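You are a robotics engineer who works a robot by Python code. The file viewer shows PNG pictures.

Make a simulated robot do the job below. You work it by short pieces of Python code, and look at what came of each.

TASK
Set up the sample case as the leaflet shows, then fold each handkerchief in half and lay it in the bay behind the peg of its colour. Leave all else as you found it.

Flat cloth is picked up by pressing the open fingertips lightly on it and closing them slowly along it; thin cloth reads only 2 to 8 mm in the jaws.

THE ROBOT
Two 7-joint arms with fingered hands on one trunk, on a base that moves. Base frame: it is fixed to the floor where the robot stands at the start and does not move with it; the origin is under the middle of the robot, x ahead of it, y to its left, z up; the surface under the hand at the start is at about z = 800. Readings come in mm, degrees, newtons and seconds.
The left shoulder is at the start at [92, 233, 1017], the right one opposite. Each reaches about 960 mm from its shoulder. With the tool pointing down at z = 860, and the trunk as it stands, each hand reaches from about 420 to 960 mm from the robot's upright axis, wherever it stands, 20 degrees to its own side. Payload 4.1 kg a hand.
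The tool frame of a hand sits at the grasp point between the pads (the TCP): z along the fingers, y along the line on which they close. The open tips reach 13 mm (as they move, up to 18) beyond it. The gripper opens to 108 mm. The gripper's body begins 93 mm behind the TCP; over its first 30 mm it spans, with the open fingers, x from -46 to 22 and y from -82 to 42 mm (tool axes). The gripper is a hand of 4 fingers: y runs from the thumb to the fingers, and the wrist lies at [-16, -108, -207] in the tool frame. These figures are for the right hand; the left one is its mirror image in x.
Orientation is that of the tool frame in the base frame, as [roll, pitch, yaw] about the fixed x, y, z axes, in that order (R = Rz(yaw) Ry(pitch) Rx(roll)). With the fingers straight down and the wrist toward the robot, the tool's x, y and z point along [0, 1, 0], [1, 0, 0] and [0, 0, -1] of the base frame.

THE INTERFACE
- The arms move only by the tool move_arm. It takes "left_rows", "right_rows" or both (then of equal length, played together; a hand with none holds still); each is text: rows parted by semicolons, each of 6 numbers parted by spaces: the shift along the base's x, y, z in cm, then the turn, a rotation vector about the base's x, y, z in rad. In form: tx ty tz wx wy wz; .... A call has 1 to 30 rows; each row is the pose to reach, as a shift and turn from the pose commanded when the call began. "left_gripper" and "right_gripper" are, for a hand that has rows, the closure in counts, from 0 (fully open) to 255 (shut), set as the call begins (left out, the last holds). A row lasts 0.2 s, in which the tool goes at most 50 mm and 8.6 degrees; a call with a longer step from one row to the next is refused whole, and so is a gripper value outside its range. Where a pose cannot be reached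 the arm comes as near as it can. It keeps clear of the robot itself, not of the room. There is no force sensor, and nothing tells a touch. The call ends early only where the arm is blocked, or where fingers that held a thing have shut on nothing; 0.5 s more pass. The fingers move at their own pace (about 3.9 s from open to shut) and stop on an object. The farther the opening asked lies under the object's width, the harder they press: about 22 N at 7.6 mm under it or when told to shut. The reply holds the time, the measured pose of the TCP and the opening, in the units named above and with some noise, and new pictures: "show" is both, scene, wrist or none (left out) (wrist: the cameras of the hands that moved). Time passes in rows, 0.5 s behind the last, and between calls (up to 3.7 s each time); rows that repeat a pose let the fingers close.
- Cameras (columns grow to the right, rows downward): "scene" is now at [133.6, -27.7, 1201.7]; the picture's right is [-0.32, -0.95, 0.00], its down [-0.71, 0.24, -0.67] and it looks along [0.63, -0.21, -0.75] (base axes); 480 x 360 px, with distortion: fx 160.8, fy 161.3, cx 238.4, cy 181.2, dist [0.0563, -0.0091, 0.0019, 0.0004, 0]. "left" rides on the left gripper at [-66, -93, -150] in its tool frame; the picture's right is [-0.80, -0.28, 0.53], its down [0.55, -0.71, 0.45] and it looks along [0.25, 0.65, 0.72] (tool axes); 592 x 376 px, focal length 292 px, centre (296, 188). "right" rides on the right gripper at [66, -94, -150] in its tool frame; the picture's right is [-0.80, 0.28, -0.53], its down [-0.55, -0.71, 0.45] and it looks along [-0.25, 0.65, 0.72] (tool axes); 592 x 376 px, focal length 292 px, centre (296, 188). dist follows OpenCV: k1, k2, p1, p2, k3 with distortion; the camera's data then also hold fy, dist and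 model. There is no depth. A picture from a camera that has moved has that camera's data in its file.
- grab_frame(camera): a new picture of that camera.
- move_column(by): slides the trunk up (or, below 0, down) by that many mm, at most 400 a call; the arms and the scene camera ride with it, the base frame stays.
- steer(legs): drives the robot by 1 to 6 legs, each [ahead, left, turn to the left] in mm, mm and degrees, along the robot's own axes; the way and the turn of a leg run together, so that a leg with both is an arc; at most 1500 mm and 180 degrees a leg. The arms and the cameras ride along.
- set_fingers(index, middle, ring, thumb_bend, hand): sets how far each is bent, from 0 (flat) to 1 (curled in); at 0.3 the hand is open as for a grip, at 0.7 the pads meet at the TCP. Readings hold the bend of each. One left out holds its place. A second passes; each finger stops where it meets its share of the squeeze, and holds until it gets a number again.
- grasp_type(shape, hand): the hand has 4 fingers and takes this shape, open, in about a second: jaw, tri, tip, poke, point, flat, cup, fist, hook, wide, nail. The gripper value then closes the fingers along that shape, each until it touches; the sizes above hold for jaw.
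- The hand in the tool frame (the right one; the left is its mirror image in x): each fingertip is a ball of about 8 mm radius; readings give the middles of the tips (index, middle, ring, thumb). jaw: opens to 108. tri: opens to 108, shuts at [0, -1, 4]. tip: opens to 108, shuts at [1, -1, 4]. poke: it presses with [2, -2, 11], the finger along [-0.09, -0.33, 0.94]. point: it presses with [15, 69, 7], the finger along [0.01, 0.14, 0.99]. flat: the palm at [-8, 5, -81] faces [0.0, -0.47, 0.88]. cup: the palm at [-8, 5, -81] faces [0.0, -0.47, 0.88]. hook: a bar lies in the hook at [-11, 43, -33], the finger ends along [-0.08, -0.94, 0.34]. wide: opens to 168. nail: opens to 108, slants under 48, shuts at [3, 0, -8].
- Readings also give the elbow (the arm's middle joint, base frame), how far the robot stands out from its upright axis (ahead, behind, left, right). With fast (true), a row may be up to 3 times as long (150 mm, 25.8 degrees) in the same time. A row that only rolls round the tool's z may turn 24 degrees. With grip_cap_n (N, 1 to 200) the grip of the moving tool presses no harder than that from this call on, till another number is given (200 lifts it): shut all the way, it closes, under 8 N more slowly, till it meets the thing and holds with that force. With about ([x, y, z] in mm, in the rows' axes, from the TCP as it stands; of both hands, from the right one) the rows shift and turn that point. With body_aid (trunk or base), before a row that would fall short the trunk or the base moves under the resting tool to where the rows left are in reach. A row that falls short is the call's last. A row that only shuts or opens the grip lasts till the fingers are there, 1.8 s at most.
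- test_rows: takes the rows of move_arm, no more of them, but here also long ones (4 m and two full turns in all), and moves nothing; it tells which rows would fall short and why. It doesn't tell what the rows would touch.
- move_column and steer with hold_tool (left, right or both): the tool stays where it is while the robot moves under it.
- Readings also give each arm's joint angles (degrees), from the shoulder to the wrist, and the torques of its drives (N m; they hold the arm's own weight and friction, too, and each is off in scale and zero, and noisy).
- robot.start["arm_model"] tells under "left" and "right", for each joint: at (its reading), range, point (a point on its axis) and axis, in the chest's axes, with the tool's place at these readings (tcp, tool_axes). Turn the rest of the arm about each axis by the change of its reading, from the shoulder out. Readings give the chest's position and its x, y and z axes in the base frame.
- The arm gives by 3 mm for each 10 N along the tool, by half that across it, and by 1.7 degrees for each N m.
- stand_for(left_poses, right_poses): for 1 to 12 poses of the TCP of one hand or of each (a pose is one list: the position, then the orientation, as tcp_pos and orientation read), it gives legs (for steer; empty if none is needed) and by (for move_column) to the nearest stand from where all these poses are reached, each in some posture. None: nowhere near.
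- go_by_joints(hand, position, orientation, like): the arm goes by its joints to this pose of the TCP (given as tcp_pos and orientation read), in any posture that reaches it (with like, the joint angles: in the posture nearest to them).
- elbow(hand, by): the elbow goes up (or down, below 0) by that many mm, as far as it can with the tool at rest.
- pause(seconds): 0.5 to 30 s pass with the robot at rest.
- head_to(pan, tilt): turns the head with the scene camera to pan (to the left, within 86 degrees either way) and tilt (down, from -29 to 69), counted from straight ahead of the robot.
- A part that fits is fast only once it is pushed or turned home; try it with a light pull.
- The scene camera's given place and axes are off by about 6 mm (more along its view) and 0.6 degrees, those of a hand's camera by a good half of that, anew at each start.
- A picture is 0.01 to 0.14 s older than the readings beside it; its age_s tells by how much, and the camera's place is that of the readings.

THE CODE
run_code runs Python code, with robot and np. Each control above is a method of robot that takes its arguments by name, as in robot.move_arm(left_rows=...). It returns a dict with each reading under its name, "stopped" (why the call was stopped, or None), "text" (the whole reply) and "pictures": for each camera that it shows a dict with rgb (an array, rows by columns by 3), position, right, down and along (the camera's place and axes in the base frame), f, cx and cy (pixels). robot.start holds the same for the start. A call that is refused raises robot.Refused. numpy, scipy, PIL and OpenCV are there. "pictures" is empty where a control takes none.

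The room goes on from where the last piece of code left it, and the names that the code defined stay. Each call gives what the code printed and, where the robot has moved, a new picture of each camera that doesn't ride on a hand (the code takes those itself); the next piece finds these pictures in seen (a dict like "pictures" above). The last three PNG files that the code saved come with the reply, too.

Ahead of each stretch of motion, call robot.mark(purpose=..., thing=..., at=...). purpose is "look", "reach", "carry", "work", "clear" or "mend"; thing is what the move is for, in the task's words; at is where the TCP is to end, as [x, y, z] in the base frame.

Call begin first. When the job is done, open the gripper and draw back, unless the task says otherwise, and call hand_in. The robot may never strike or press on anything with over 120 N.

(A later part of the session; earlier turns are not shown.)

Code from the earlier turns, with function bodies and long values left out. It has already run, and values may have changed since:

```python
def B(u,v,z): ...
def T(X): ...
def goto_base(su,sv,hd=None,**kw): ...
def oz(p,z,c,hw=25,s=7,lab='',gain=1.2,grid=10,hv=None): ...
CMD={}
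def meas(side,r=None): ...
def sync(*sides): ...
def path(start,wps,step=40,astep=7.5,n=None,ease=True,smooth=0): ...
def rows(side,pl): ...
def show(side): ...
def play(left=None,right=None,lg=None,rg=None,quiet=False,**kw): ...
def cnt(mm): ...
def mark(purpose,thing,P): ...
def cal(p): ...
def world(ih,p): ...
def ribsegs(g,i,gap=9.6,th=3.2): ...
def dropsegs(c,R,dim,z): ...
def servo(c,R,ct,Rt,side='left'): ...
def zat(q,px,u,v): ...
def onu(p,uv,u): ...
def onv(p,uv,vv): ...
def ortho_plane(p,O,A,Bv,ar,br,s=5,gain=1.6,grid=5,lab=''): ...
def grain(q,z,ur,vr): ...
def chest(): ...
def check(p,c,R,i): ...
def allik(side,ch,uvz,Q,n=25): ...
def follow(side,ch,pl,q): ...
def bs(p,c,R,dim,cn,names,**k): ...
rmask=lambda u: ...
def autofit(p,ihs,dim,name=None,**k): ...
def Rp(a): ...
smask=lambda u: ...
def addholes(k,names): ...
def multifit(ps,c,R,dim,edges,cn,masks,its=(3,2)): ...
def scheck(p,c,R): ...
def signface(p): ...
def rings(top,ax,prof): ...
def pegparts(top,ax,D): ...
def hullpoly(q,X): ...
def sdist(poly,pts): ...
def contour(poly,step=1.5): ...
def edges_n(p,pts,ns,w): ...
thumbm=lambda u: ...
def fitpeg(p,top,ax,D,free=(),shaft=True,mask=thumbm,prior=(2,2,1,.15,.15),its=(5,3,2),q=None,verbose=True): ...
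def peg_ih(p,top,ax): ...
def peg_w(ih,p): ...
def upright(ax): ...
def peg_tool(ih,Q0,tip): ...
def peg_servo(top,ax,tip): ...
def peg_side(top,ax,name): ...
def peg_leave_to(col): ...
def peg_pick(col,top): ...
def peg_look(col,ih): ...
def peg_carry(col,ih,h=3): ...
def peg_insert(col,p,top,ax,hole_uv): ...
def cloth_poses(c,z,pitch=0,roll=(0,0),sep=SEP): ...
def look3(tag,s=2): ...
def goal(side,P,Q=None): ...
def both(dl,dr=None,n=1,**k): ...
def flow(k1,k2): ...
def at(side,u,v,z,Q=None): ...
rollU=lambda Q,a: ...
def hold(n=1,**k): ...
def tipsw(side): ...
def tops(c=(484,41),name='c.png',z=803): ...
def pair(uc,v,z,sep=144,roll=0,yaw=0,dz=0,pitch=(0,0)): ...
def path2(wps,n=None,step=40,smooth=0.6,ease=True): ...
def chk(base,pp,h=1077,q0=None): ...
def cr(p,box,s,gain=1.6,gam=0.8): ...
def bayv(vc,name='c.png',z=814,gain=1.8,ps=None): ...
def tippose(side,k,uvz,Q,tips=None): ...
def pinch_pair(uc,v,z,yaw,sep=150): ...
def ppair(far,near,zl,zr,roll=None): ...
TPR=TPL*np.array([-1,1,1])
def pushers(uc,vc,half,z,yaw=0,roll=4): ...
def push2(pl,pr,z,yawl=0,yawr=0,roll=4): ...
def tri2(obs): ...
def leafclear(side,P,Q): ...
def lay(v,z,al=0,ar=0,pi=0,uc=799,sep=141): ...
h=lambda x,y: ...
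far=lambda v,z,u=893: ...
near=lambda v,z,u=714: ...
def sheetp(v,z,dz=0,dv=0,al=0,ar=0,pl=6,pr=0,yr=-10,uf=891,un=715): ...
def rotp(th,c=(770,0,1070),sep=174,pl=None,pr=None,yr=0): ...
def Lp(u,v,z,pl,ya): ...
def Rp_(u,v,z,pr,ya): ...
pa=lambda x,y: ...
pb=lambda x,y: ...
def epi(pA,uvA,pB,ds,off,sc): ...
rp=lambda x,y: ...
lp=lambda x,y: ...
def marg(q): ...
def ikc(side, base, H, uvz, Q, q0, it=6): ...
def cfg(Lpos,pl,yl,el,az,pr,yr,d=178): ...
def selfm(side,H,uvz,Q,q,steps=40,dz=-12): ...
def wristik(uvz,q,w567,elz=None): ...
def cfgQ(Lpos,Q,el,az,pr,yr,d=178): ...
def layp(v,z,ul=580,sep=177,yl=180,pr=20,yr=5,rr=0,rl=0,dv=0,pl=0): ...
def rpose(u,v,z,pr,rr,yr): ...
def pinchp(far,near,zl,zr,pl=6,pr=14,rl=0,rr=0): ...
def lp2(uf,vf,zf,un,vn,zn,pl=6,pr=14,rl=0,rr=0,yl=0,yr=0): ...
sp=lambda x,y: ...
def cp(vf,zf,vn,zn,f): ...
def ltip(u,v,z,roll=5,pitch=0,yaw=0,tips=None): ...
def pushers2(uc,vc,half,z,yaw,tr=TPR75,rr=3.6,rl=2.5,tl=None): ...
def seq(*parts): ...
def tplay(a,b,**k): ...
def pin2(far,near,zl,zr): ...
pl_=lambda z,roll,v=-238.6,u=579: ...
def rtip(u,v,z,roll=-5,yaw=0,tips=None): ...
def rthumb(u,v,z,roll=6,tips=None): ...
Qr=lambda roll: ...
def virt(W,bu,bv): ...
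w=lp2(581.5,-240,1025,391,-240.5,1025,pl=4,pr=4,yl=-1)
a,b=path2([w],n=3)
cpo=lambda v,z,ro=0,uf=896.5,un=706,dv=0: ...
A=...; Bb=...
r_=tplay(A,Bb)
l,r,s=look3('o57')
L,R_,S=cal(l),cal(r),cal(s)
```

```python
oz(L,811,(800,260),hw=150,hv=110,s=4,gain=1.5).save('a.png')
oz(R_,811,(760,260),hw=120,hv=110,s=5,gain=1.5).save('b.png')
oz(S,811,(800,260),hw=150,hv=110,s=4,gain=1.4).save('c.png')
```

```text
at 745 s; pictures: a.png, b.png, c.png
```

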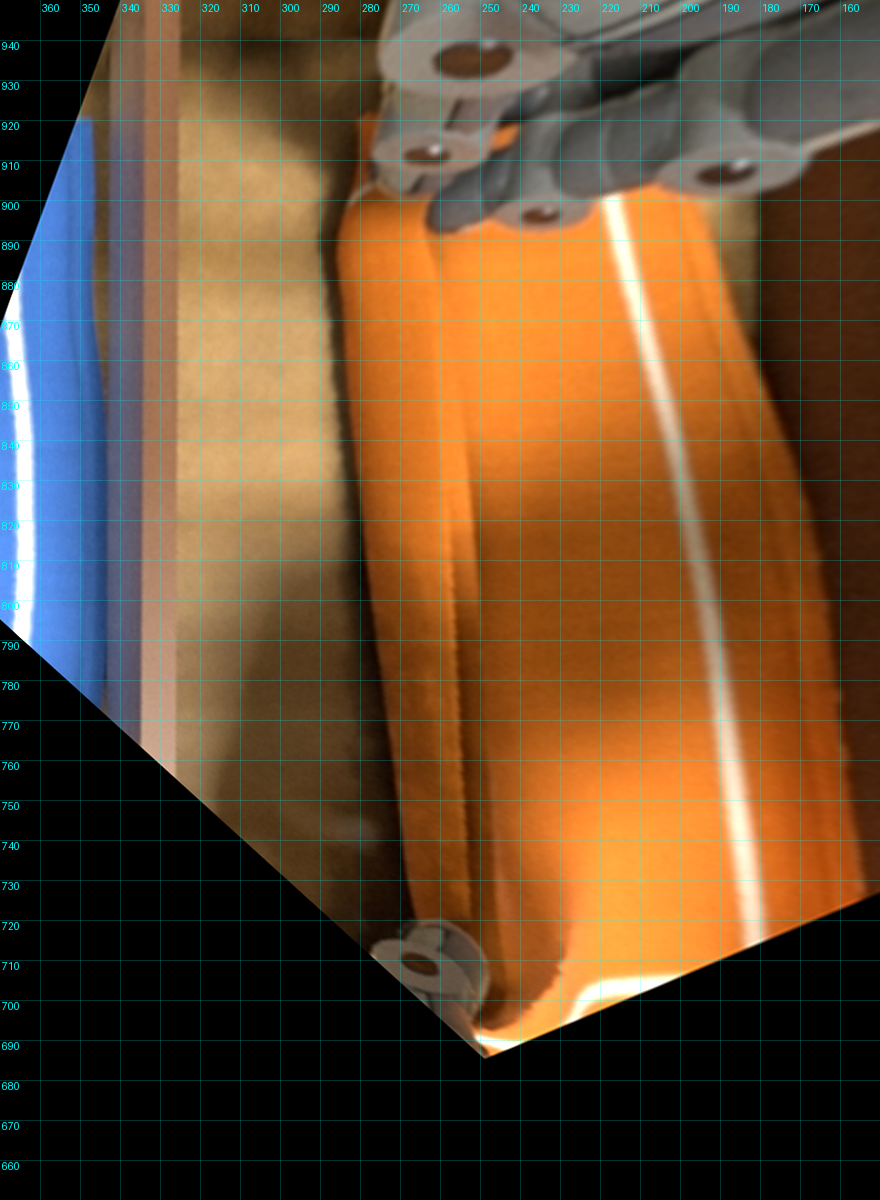

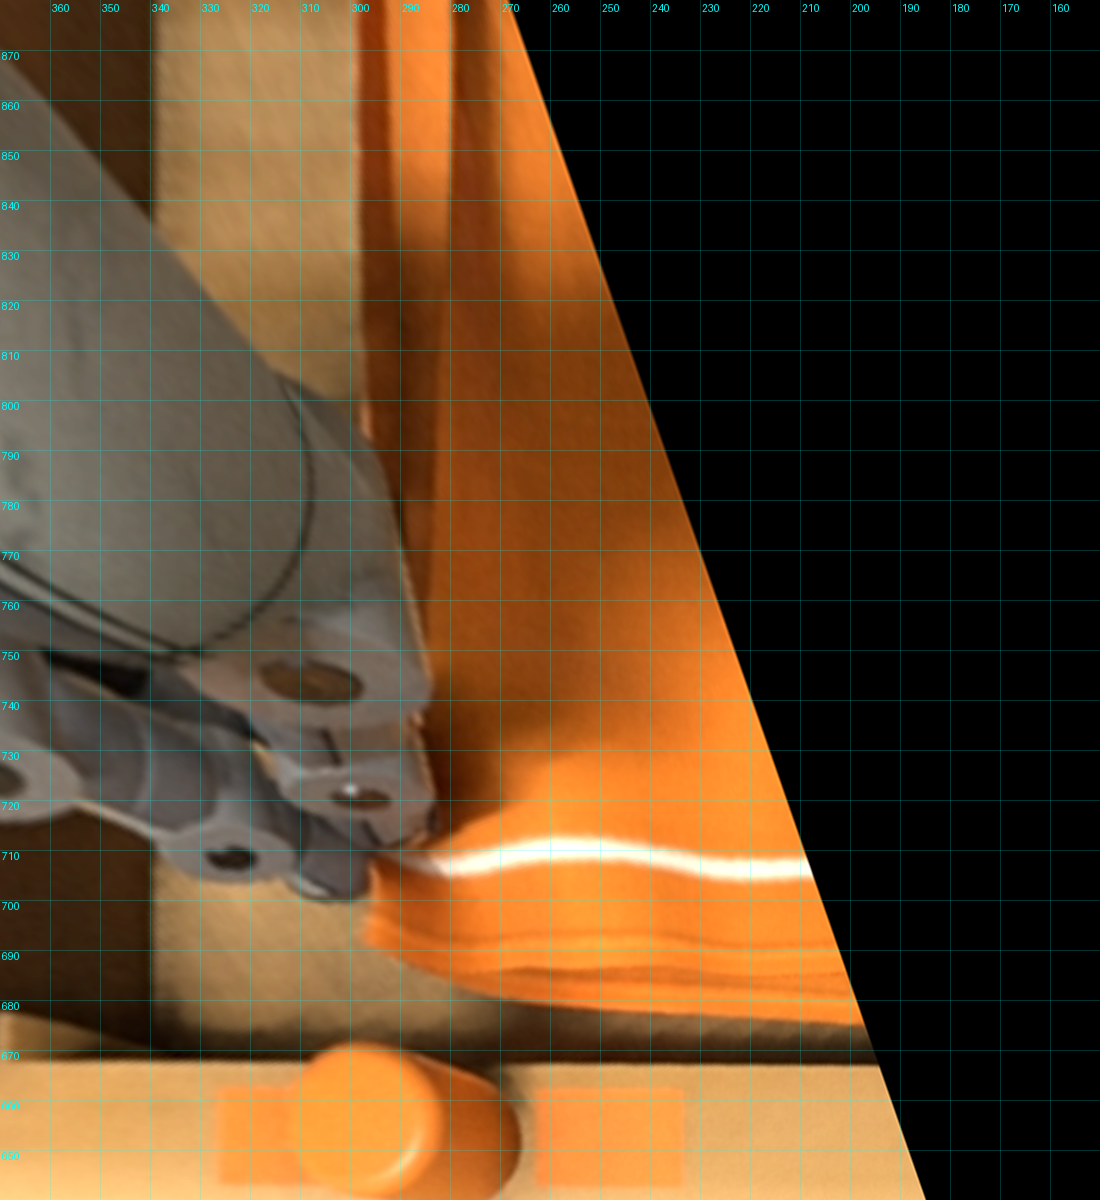

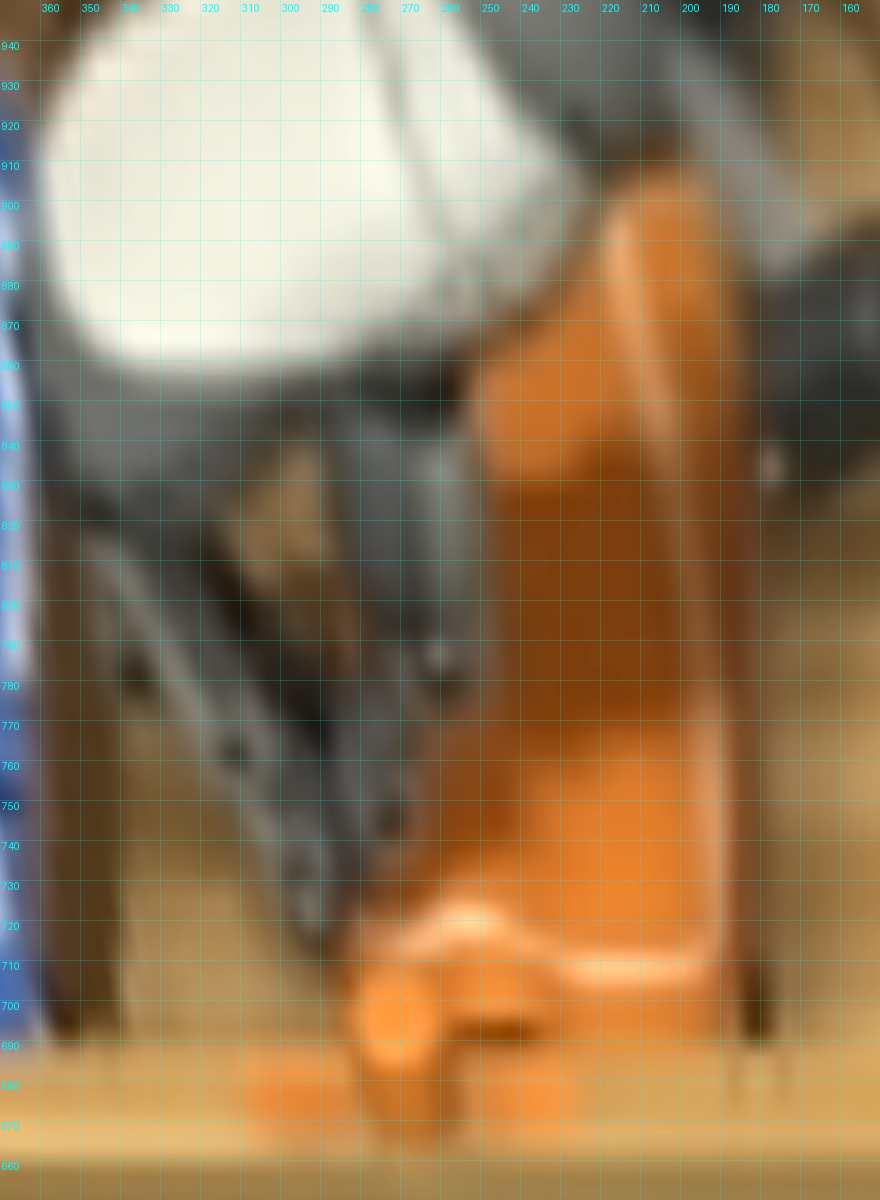

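```python
a,b=path2([cpo(306,842,12,dv=-7)],n=5)
r_=tplay(a,b)
print(r_['stopped'])
l,r,s=look3('o58'); L,R_,S=cal(l),cal(r),cal(s)
oz(L,811,(800,260),hw=150,hv=110,s=4,gain=1.5).save('a.png')
oz(S,811,(800,260),hw=150,hv=110,s=4,gain=1.4).save('c.png')
```

```text
5 rows
left uvz [897.1 299.1 841.7] err [ 0.6  0.1 -0.3] rot [-0.1  0.1 -0.2] open 0.0 q [91.0, 37.3, -87.2, 62.1, 120.3, -62.7, -57.4]
right uvz [705.8 306.5 842.3] err [-0.2  0.5  0.3] rot [-0.1  0.   0. ] open 0.0 q [94.1, 35.7, -105.1, 88.6, -29.7, 19.3, 114.2]
["left joints allow a turn about the tool's z of: [20.0, -30.0]", "right joints allow a turn about the tool's z of: [90.0, -70.0]"]
None
at 747 s; pictures: scene, b.png, a.png, c.png
```

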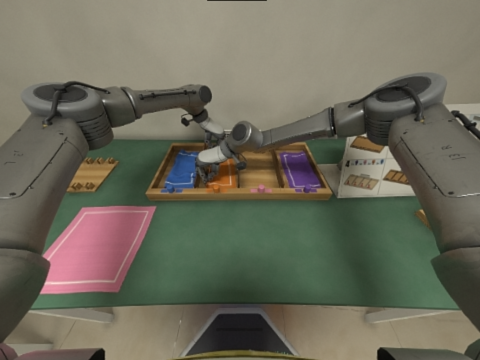

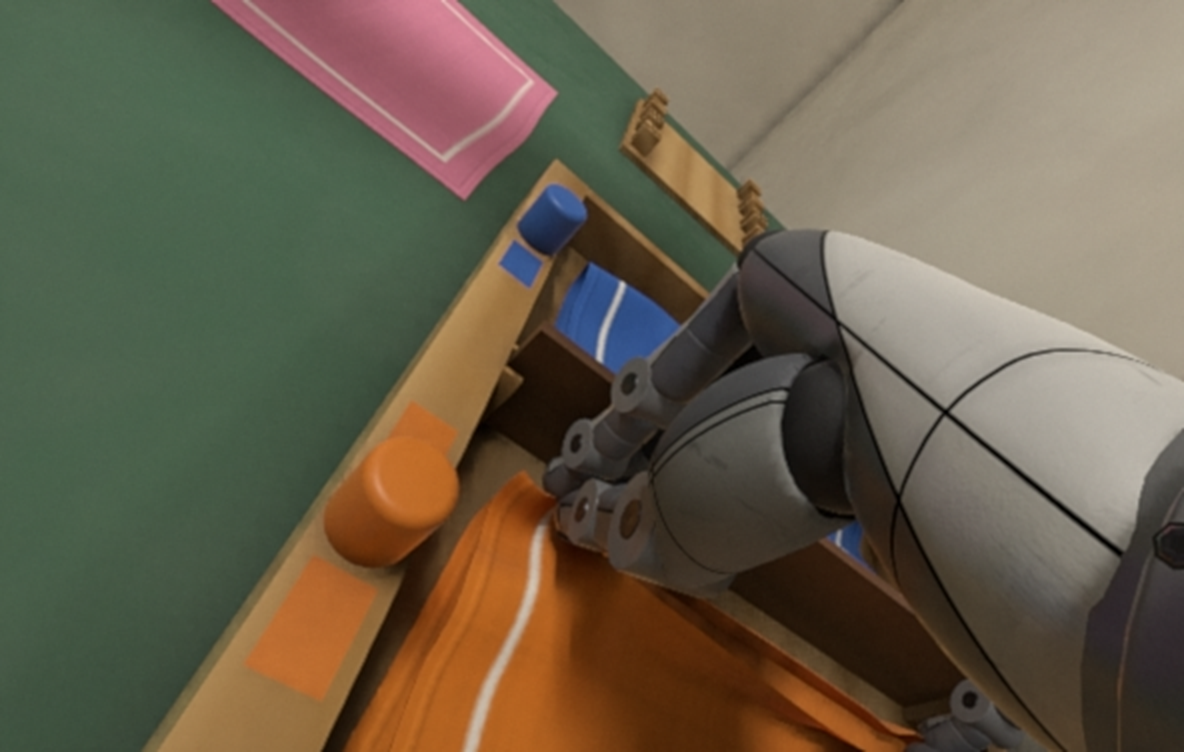

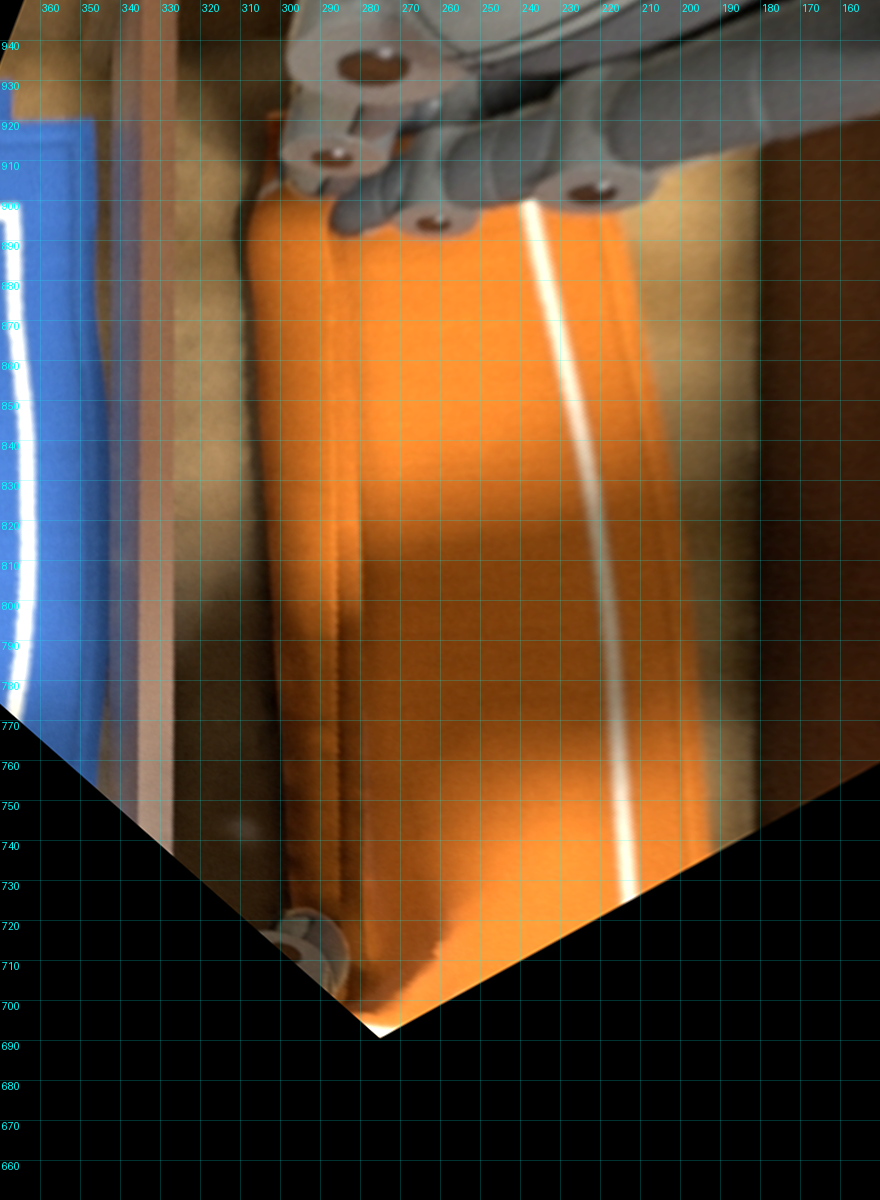

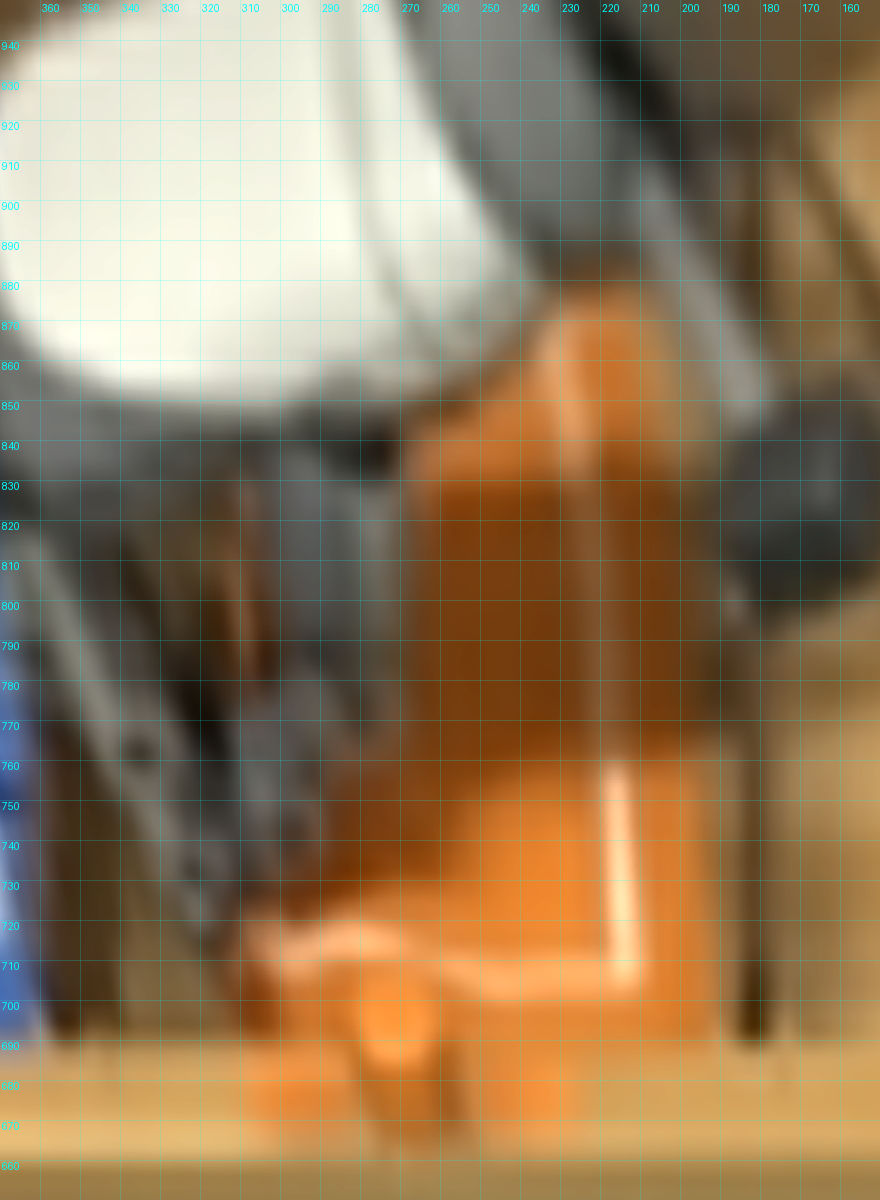

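```python
mark('clear','orange handkerchief',B(706,285,935))
prof=[(0,0,12),(-1,1,12),(-2,3,12),(-3,7,12),(-3.5,14,11),(-4,26,10),(-6,44,8),(-11,66,5),(-18,84,2),(-22,92,0)]
W=[cpo(306+dv,842+dz,ro,dv=-7) for dv,dz,ro in prof]
r_=tplay([w[0] for w in W],[w[1] for w in W],lg=cnt(20),rg=cnt(20))
print(r_['stopped'])
l,r,s=look3('o59'); L,R_,S=cal(l),cal(r),cal(s)
oz(S,811,(800,260),hw=150,hv=110,s=4,gain=1.4).save('c.png')
```

```text
10 rows
left uvz [897.  277.9 934. ] err [0.5 0.9 0. ] rot [-0.1 -0.1 -0.2] open 20.1 q [93.2, 41.0, -78.4, 61.1, 127.9, -66.3, -59.4]
right uvz [705.1 284.3 934.2] err [-0.9  0.3  0.2] rot [-0.2  0.2 -0. ] open 21.4 q [112.6, 36.5, -113.0, 87.8, -27.5, 31.5, 124.4]
["left joints allow a turn about the tool's z of: [20.0, -40.0]", "right joints allow a turn about the tool's z of: [50.0, -70.0]"]
None
at 750 s; pictures: scene, a.png, b.png, c.png
```

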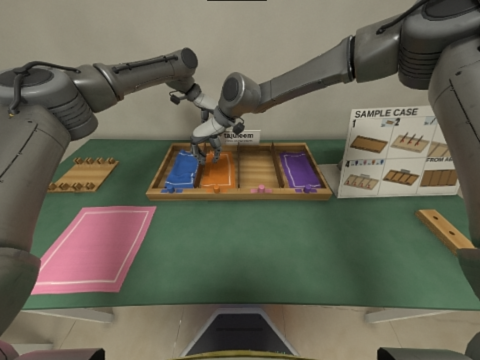

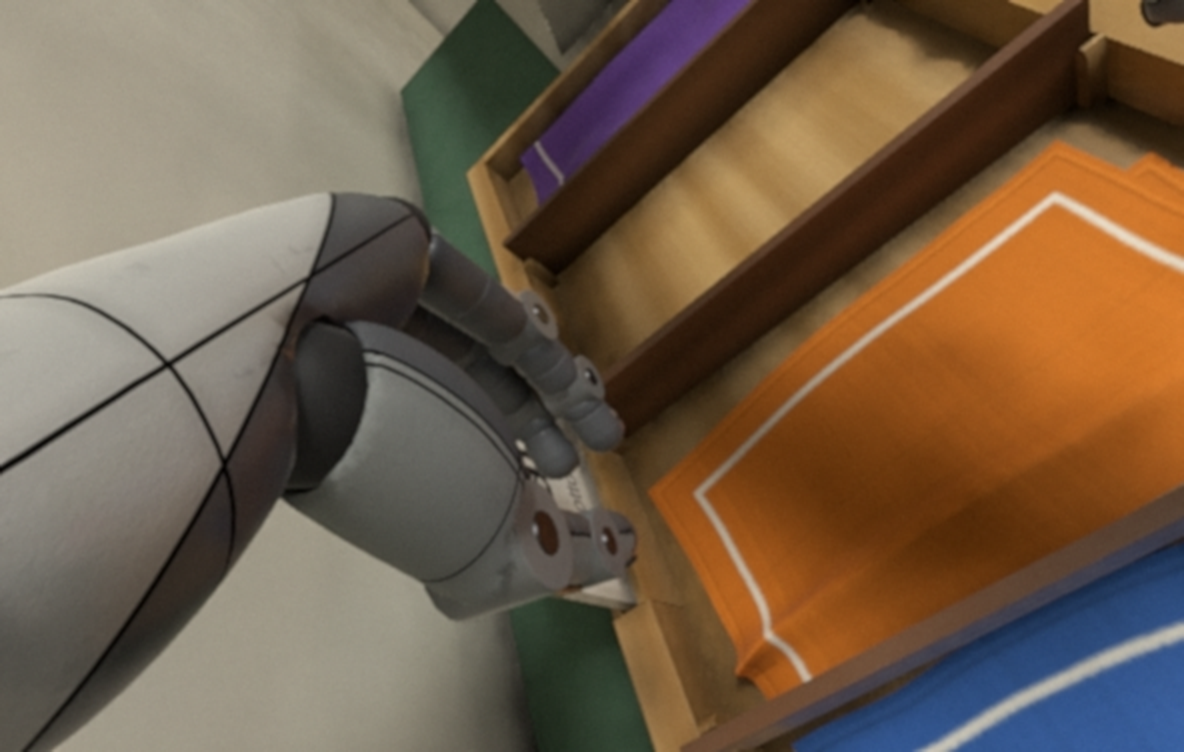

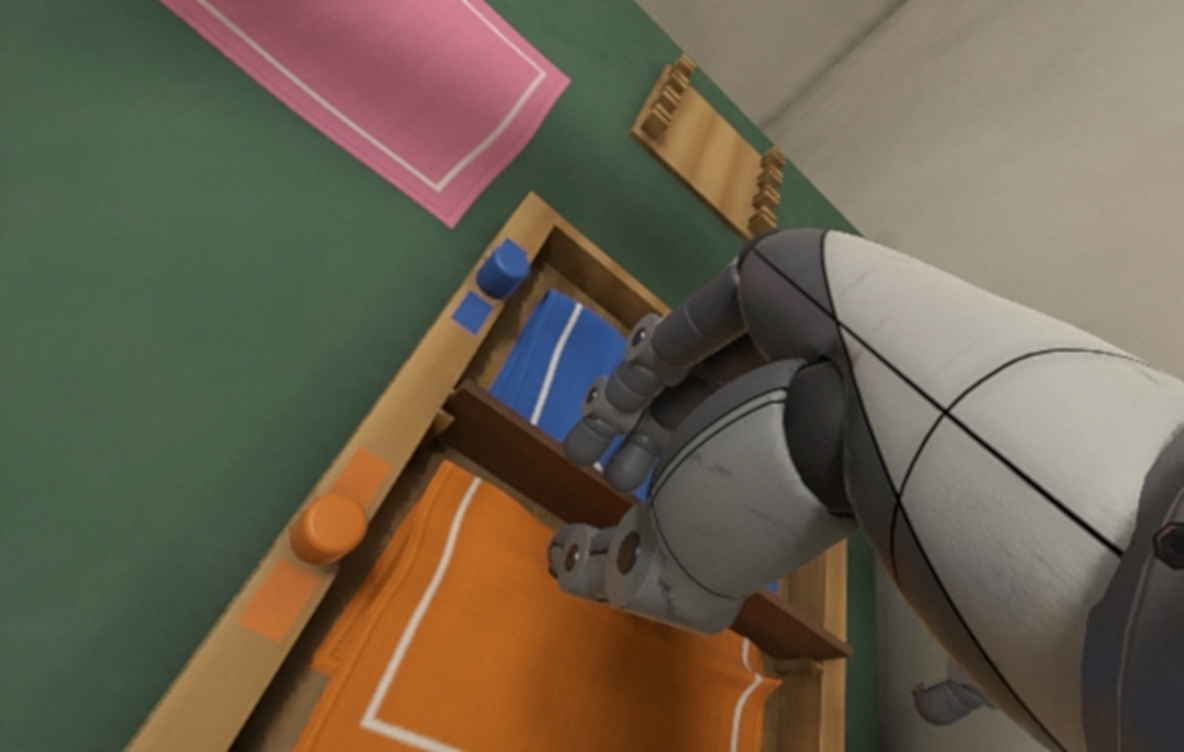

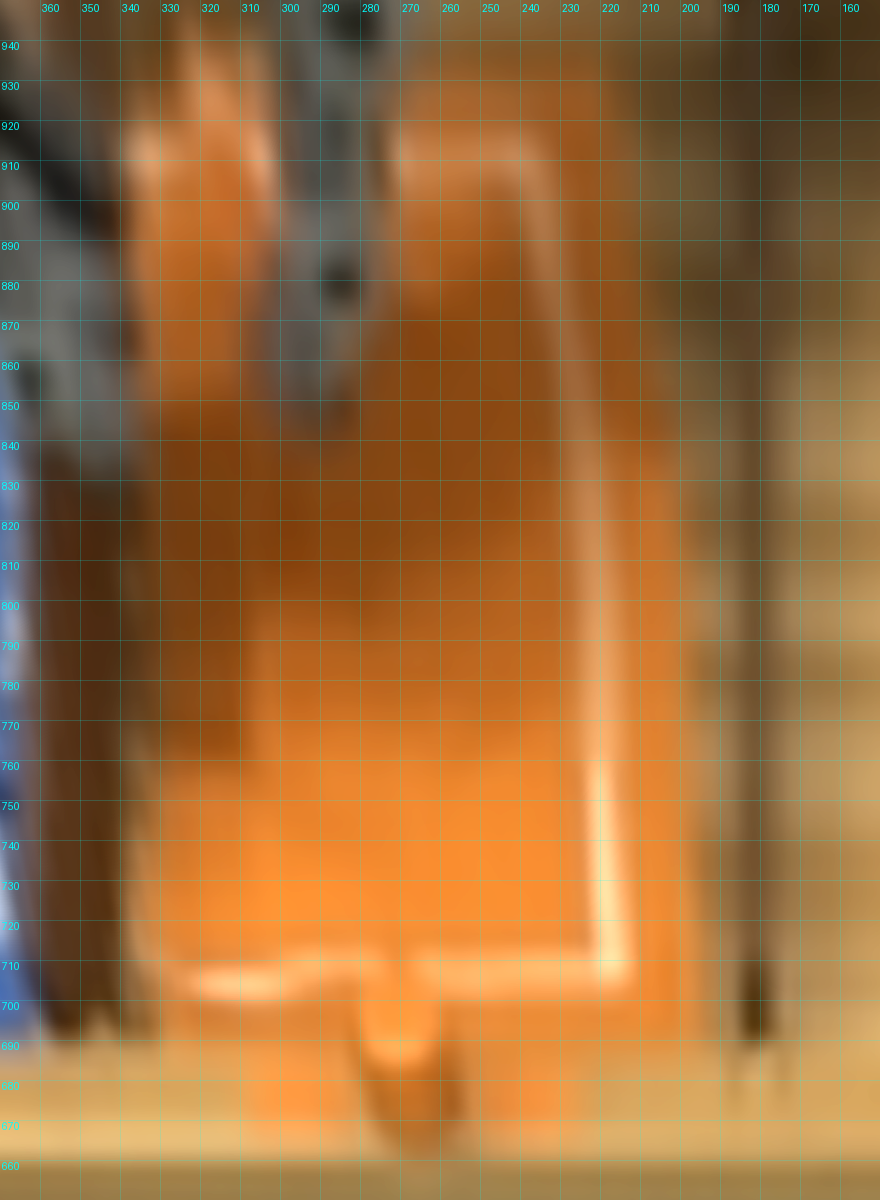

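```python
oz(L,810,(800,260),hw=150,hv=100,s=4,gain=1.5).save('a.png')
oz(R_,810,(800,260),hw=150,hv=100,s=4,gain=1.5).save('b.png')
cr(l,(300,220,440,376),7,1.5).save('c.png')
```

```text
at 750 s; pictures: a.png, b.png, c.png
```

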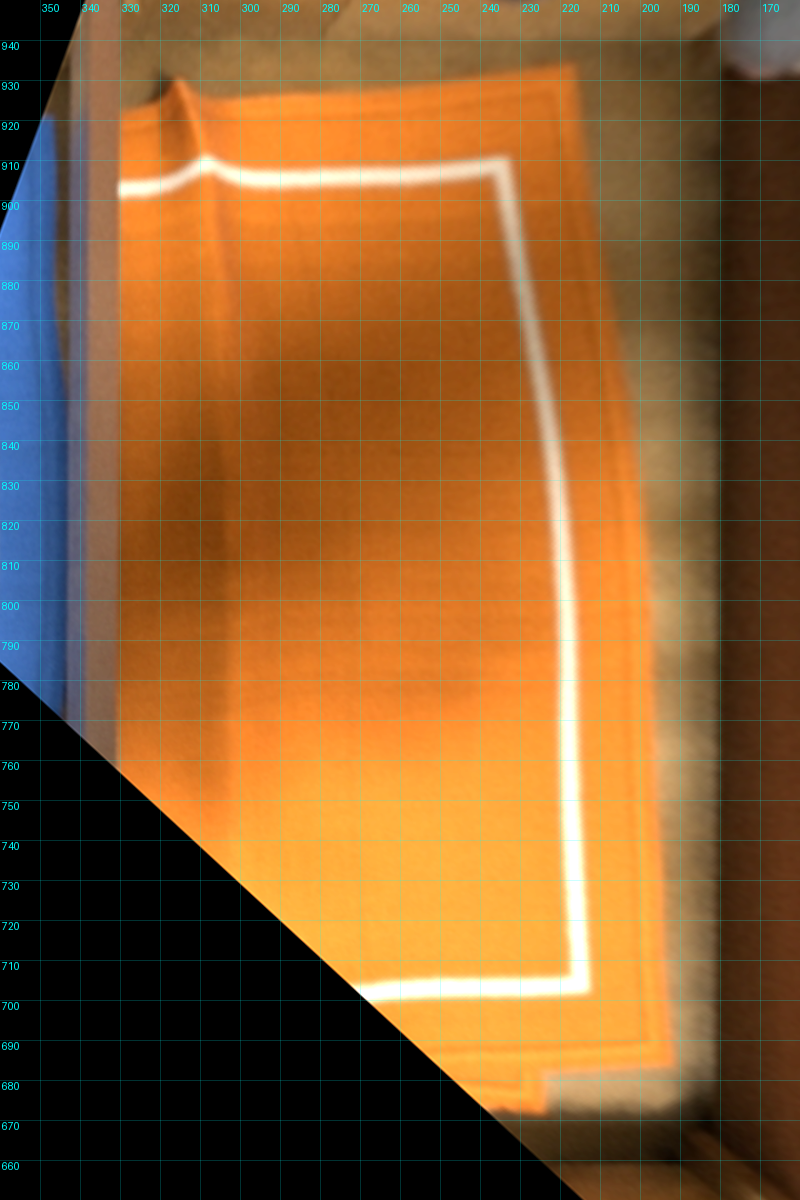

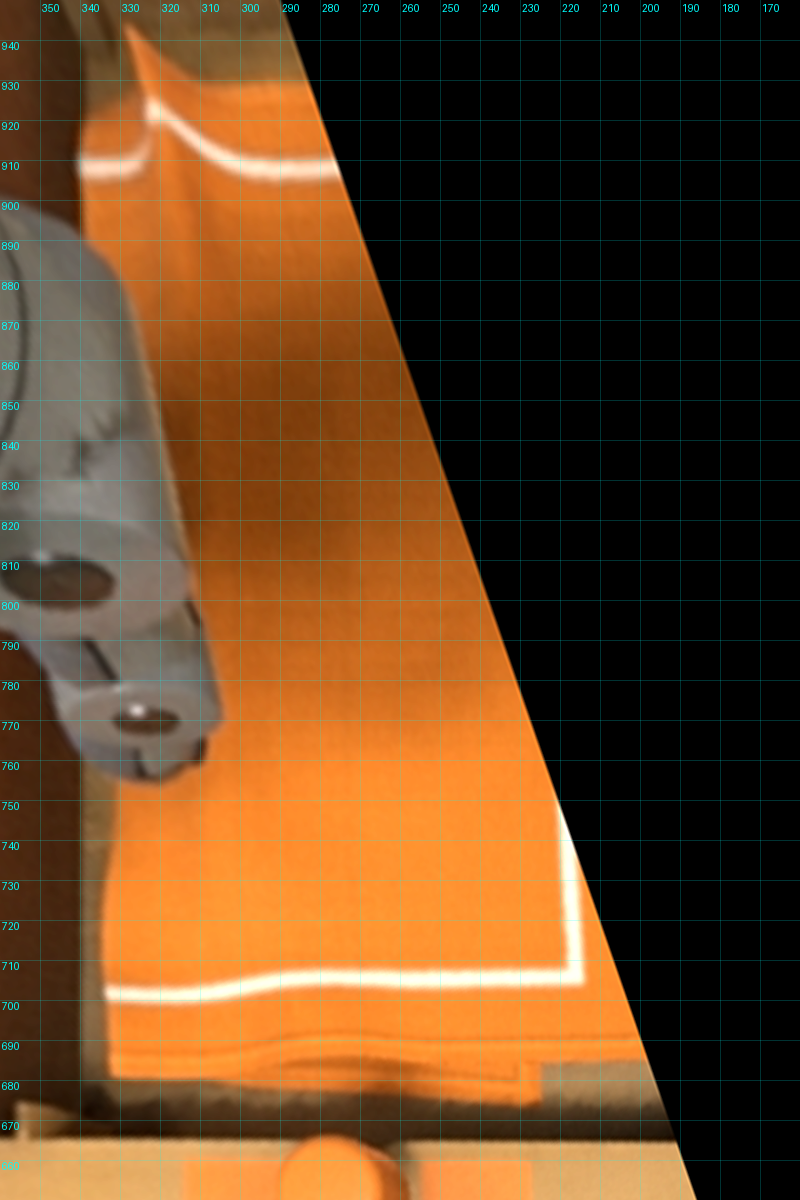

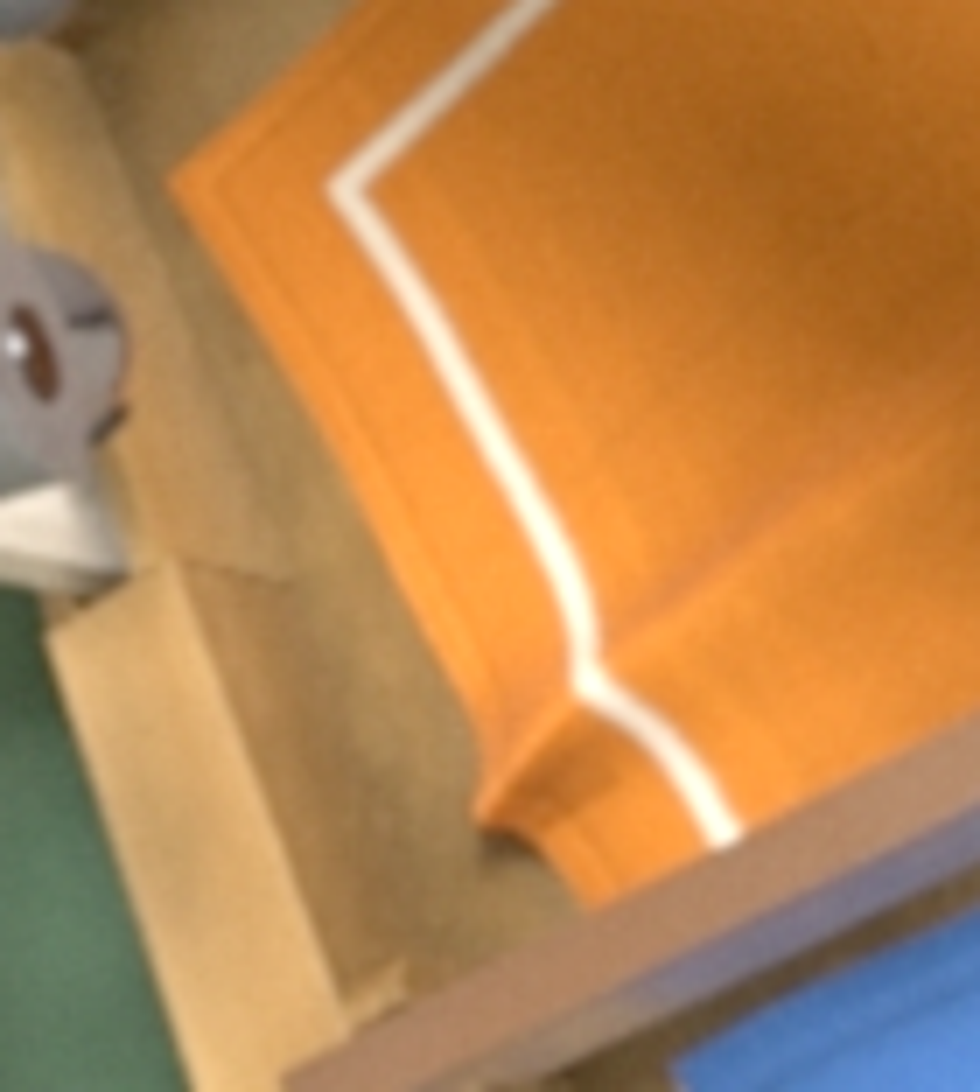

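```python
print(TPR)
P,Q=rtip(695,199.5,815.3)
print(T(P),[T(P+Q@np.array(t)).round(1) for t in TPR])
mark('mend','orange handkerchief',P)
a=path(CMD['right'],[rtip(698,215,905),rtip(695,200.5,880)],n=14,smooth=0.3)
a+=path(a[-1],[rtip(695,199.5,826)],n=5)
print(robot.test_rows(right_rows=rows('right',a))['text'][:200])
r_=play(right=a,rg=0)
print(r_['stopped'],tipsw('right'))
l,r,s=look3('o60'); L,R_,S=cal(l),cal(r),cal(s)
cr(l,(440,0,592,150),7,1.6).save('c.png')
```

```text
[[  8.8  61.    4. ]
 [ -9.6  61.5   4. ]
 [-27.5  62.    0. ]
 [ -7.  -61.5   2. ]]
[703.8 139.1 824.6] [array([695. , 199.5, 815.3]), array([713.4, 200. , 815.3]), array([731.3, 200.8, 819.2]), array([710.8,  77.6, 828. ])]
every row is in reach
right fingertips at the last pose, as now bent (base frame): [[706.0, -103.0, 829.0], [722.0, -109.0, 830.0], [738.0, -115.0, 834.0], [701.0, -141.0, 834.0]]
right uvz [703.2 139.2 835.7] err [-0.6  0.1  0.4] rot [0.2 0.1 0.2] open 104.2 q [102.2, 48.3, -117.6, 93.4, -32.6, 33.3, 114.8]
["right joints allow a turn about the tool's z of: [40.0, -310.0]"]
None [[694.2 199.8 827.1]
 [713.1 199.4 826. ]
 [729.1 199.8 829.5]
 [710.8  77.6 838.5]]
at 755 s; pictures: scene, a.png, b.png, c.png
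```

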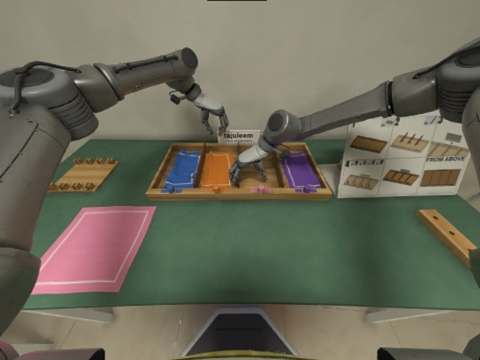

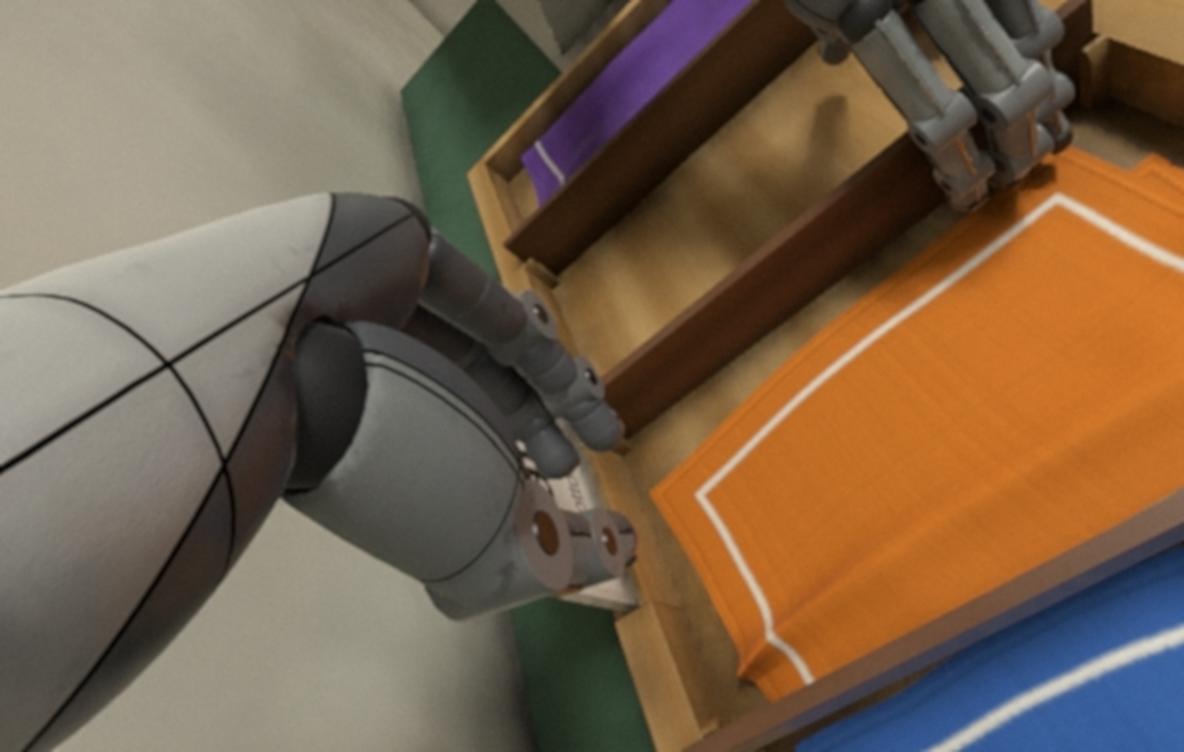

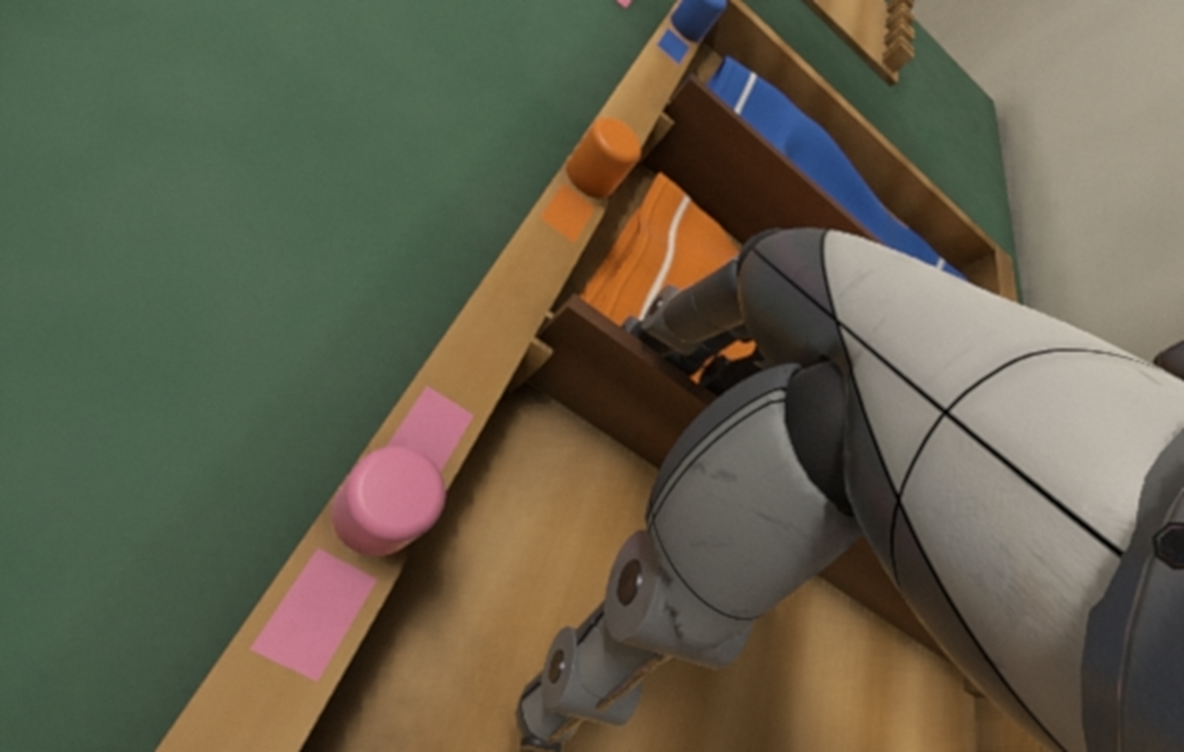

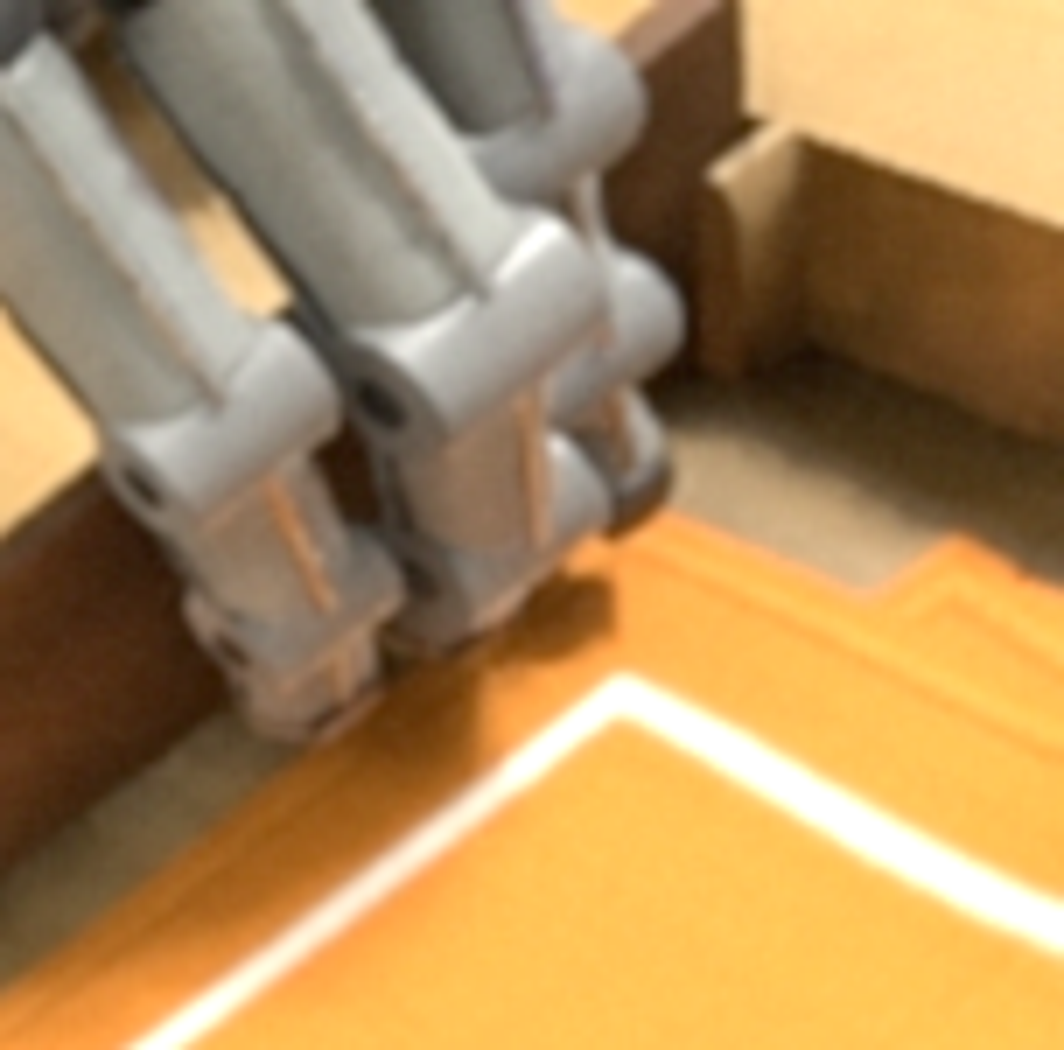

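```python
a=path(CMD['right'],[rtip(695,199.5,815.3)],n=3,ease=False)
a+=path(a[-1],[rtip(688,221,815.3)],n=7)
r_=play(right=a)
print(r_['stopped'],tipsw('right'))
l,r,s=look3('o61'); L,R_,S=cal(l),cal(r),cal(s)
oz(L,810,(800,260),hw=150,hv=100,s=4,gain=1.5).save('c.png')
```

```text
right uvz [697.1 160.4 826.4] err [ 0.3 -0.2  1.8] rot [0.2 0.  0.1] open 104.2 q [102.3, 45.6, -118.1, 93.5, -32.9, 30.7, 116.7]
["right joints allow a turn about the tool's z of: [40.0, -310.0]"]
None [[688.2 221.1 817.8]
 [707.  221.8 816.9]
 [723.1 221.  820.2]
 [704.5  98.8 829.3]]
at 757 s; pictures: scene, a.png, b.png, c.png
```

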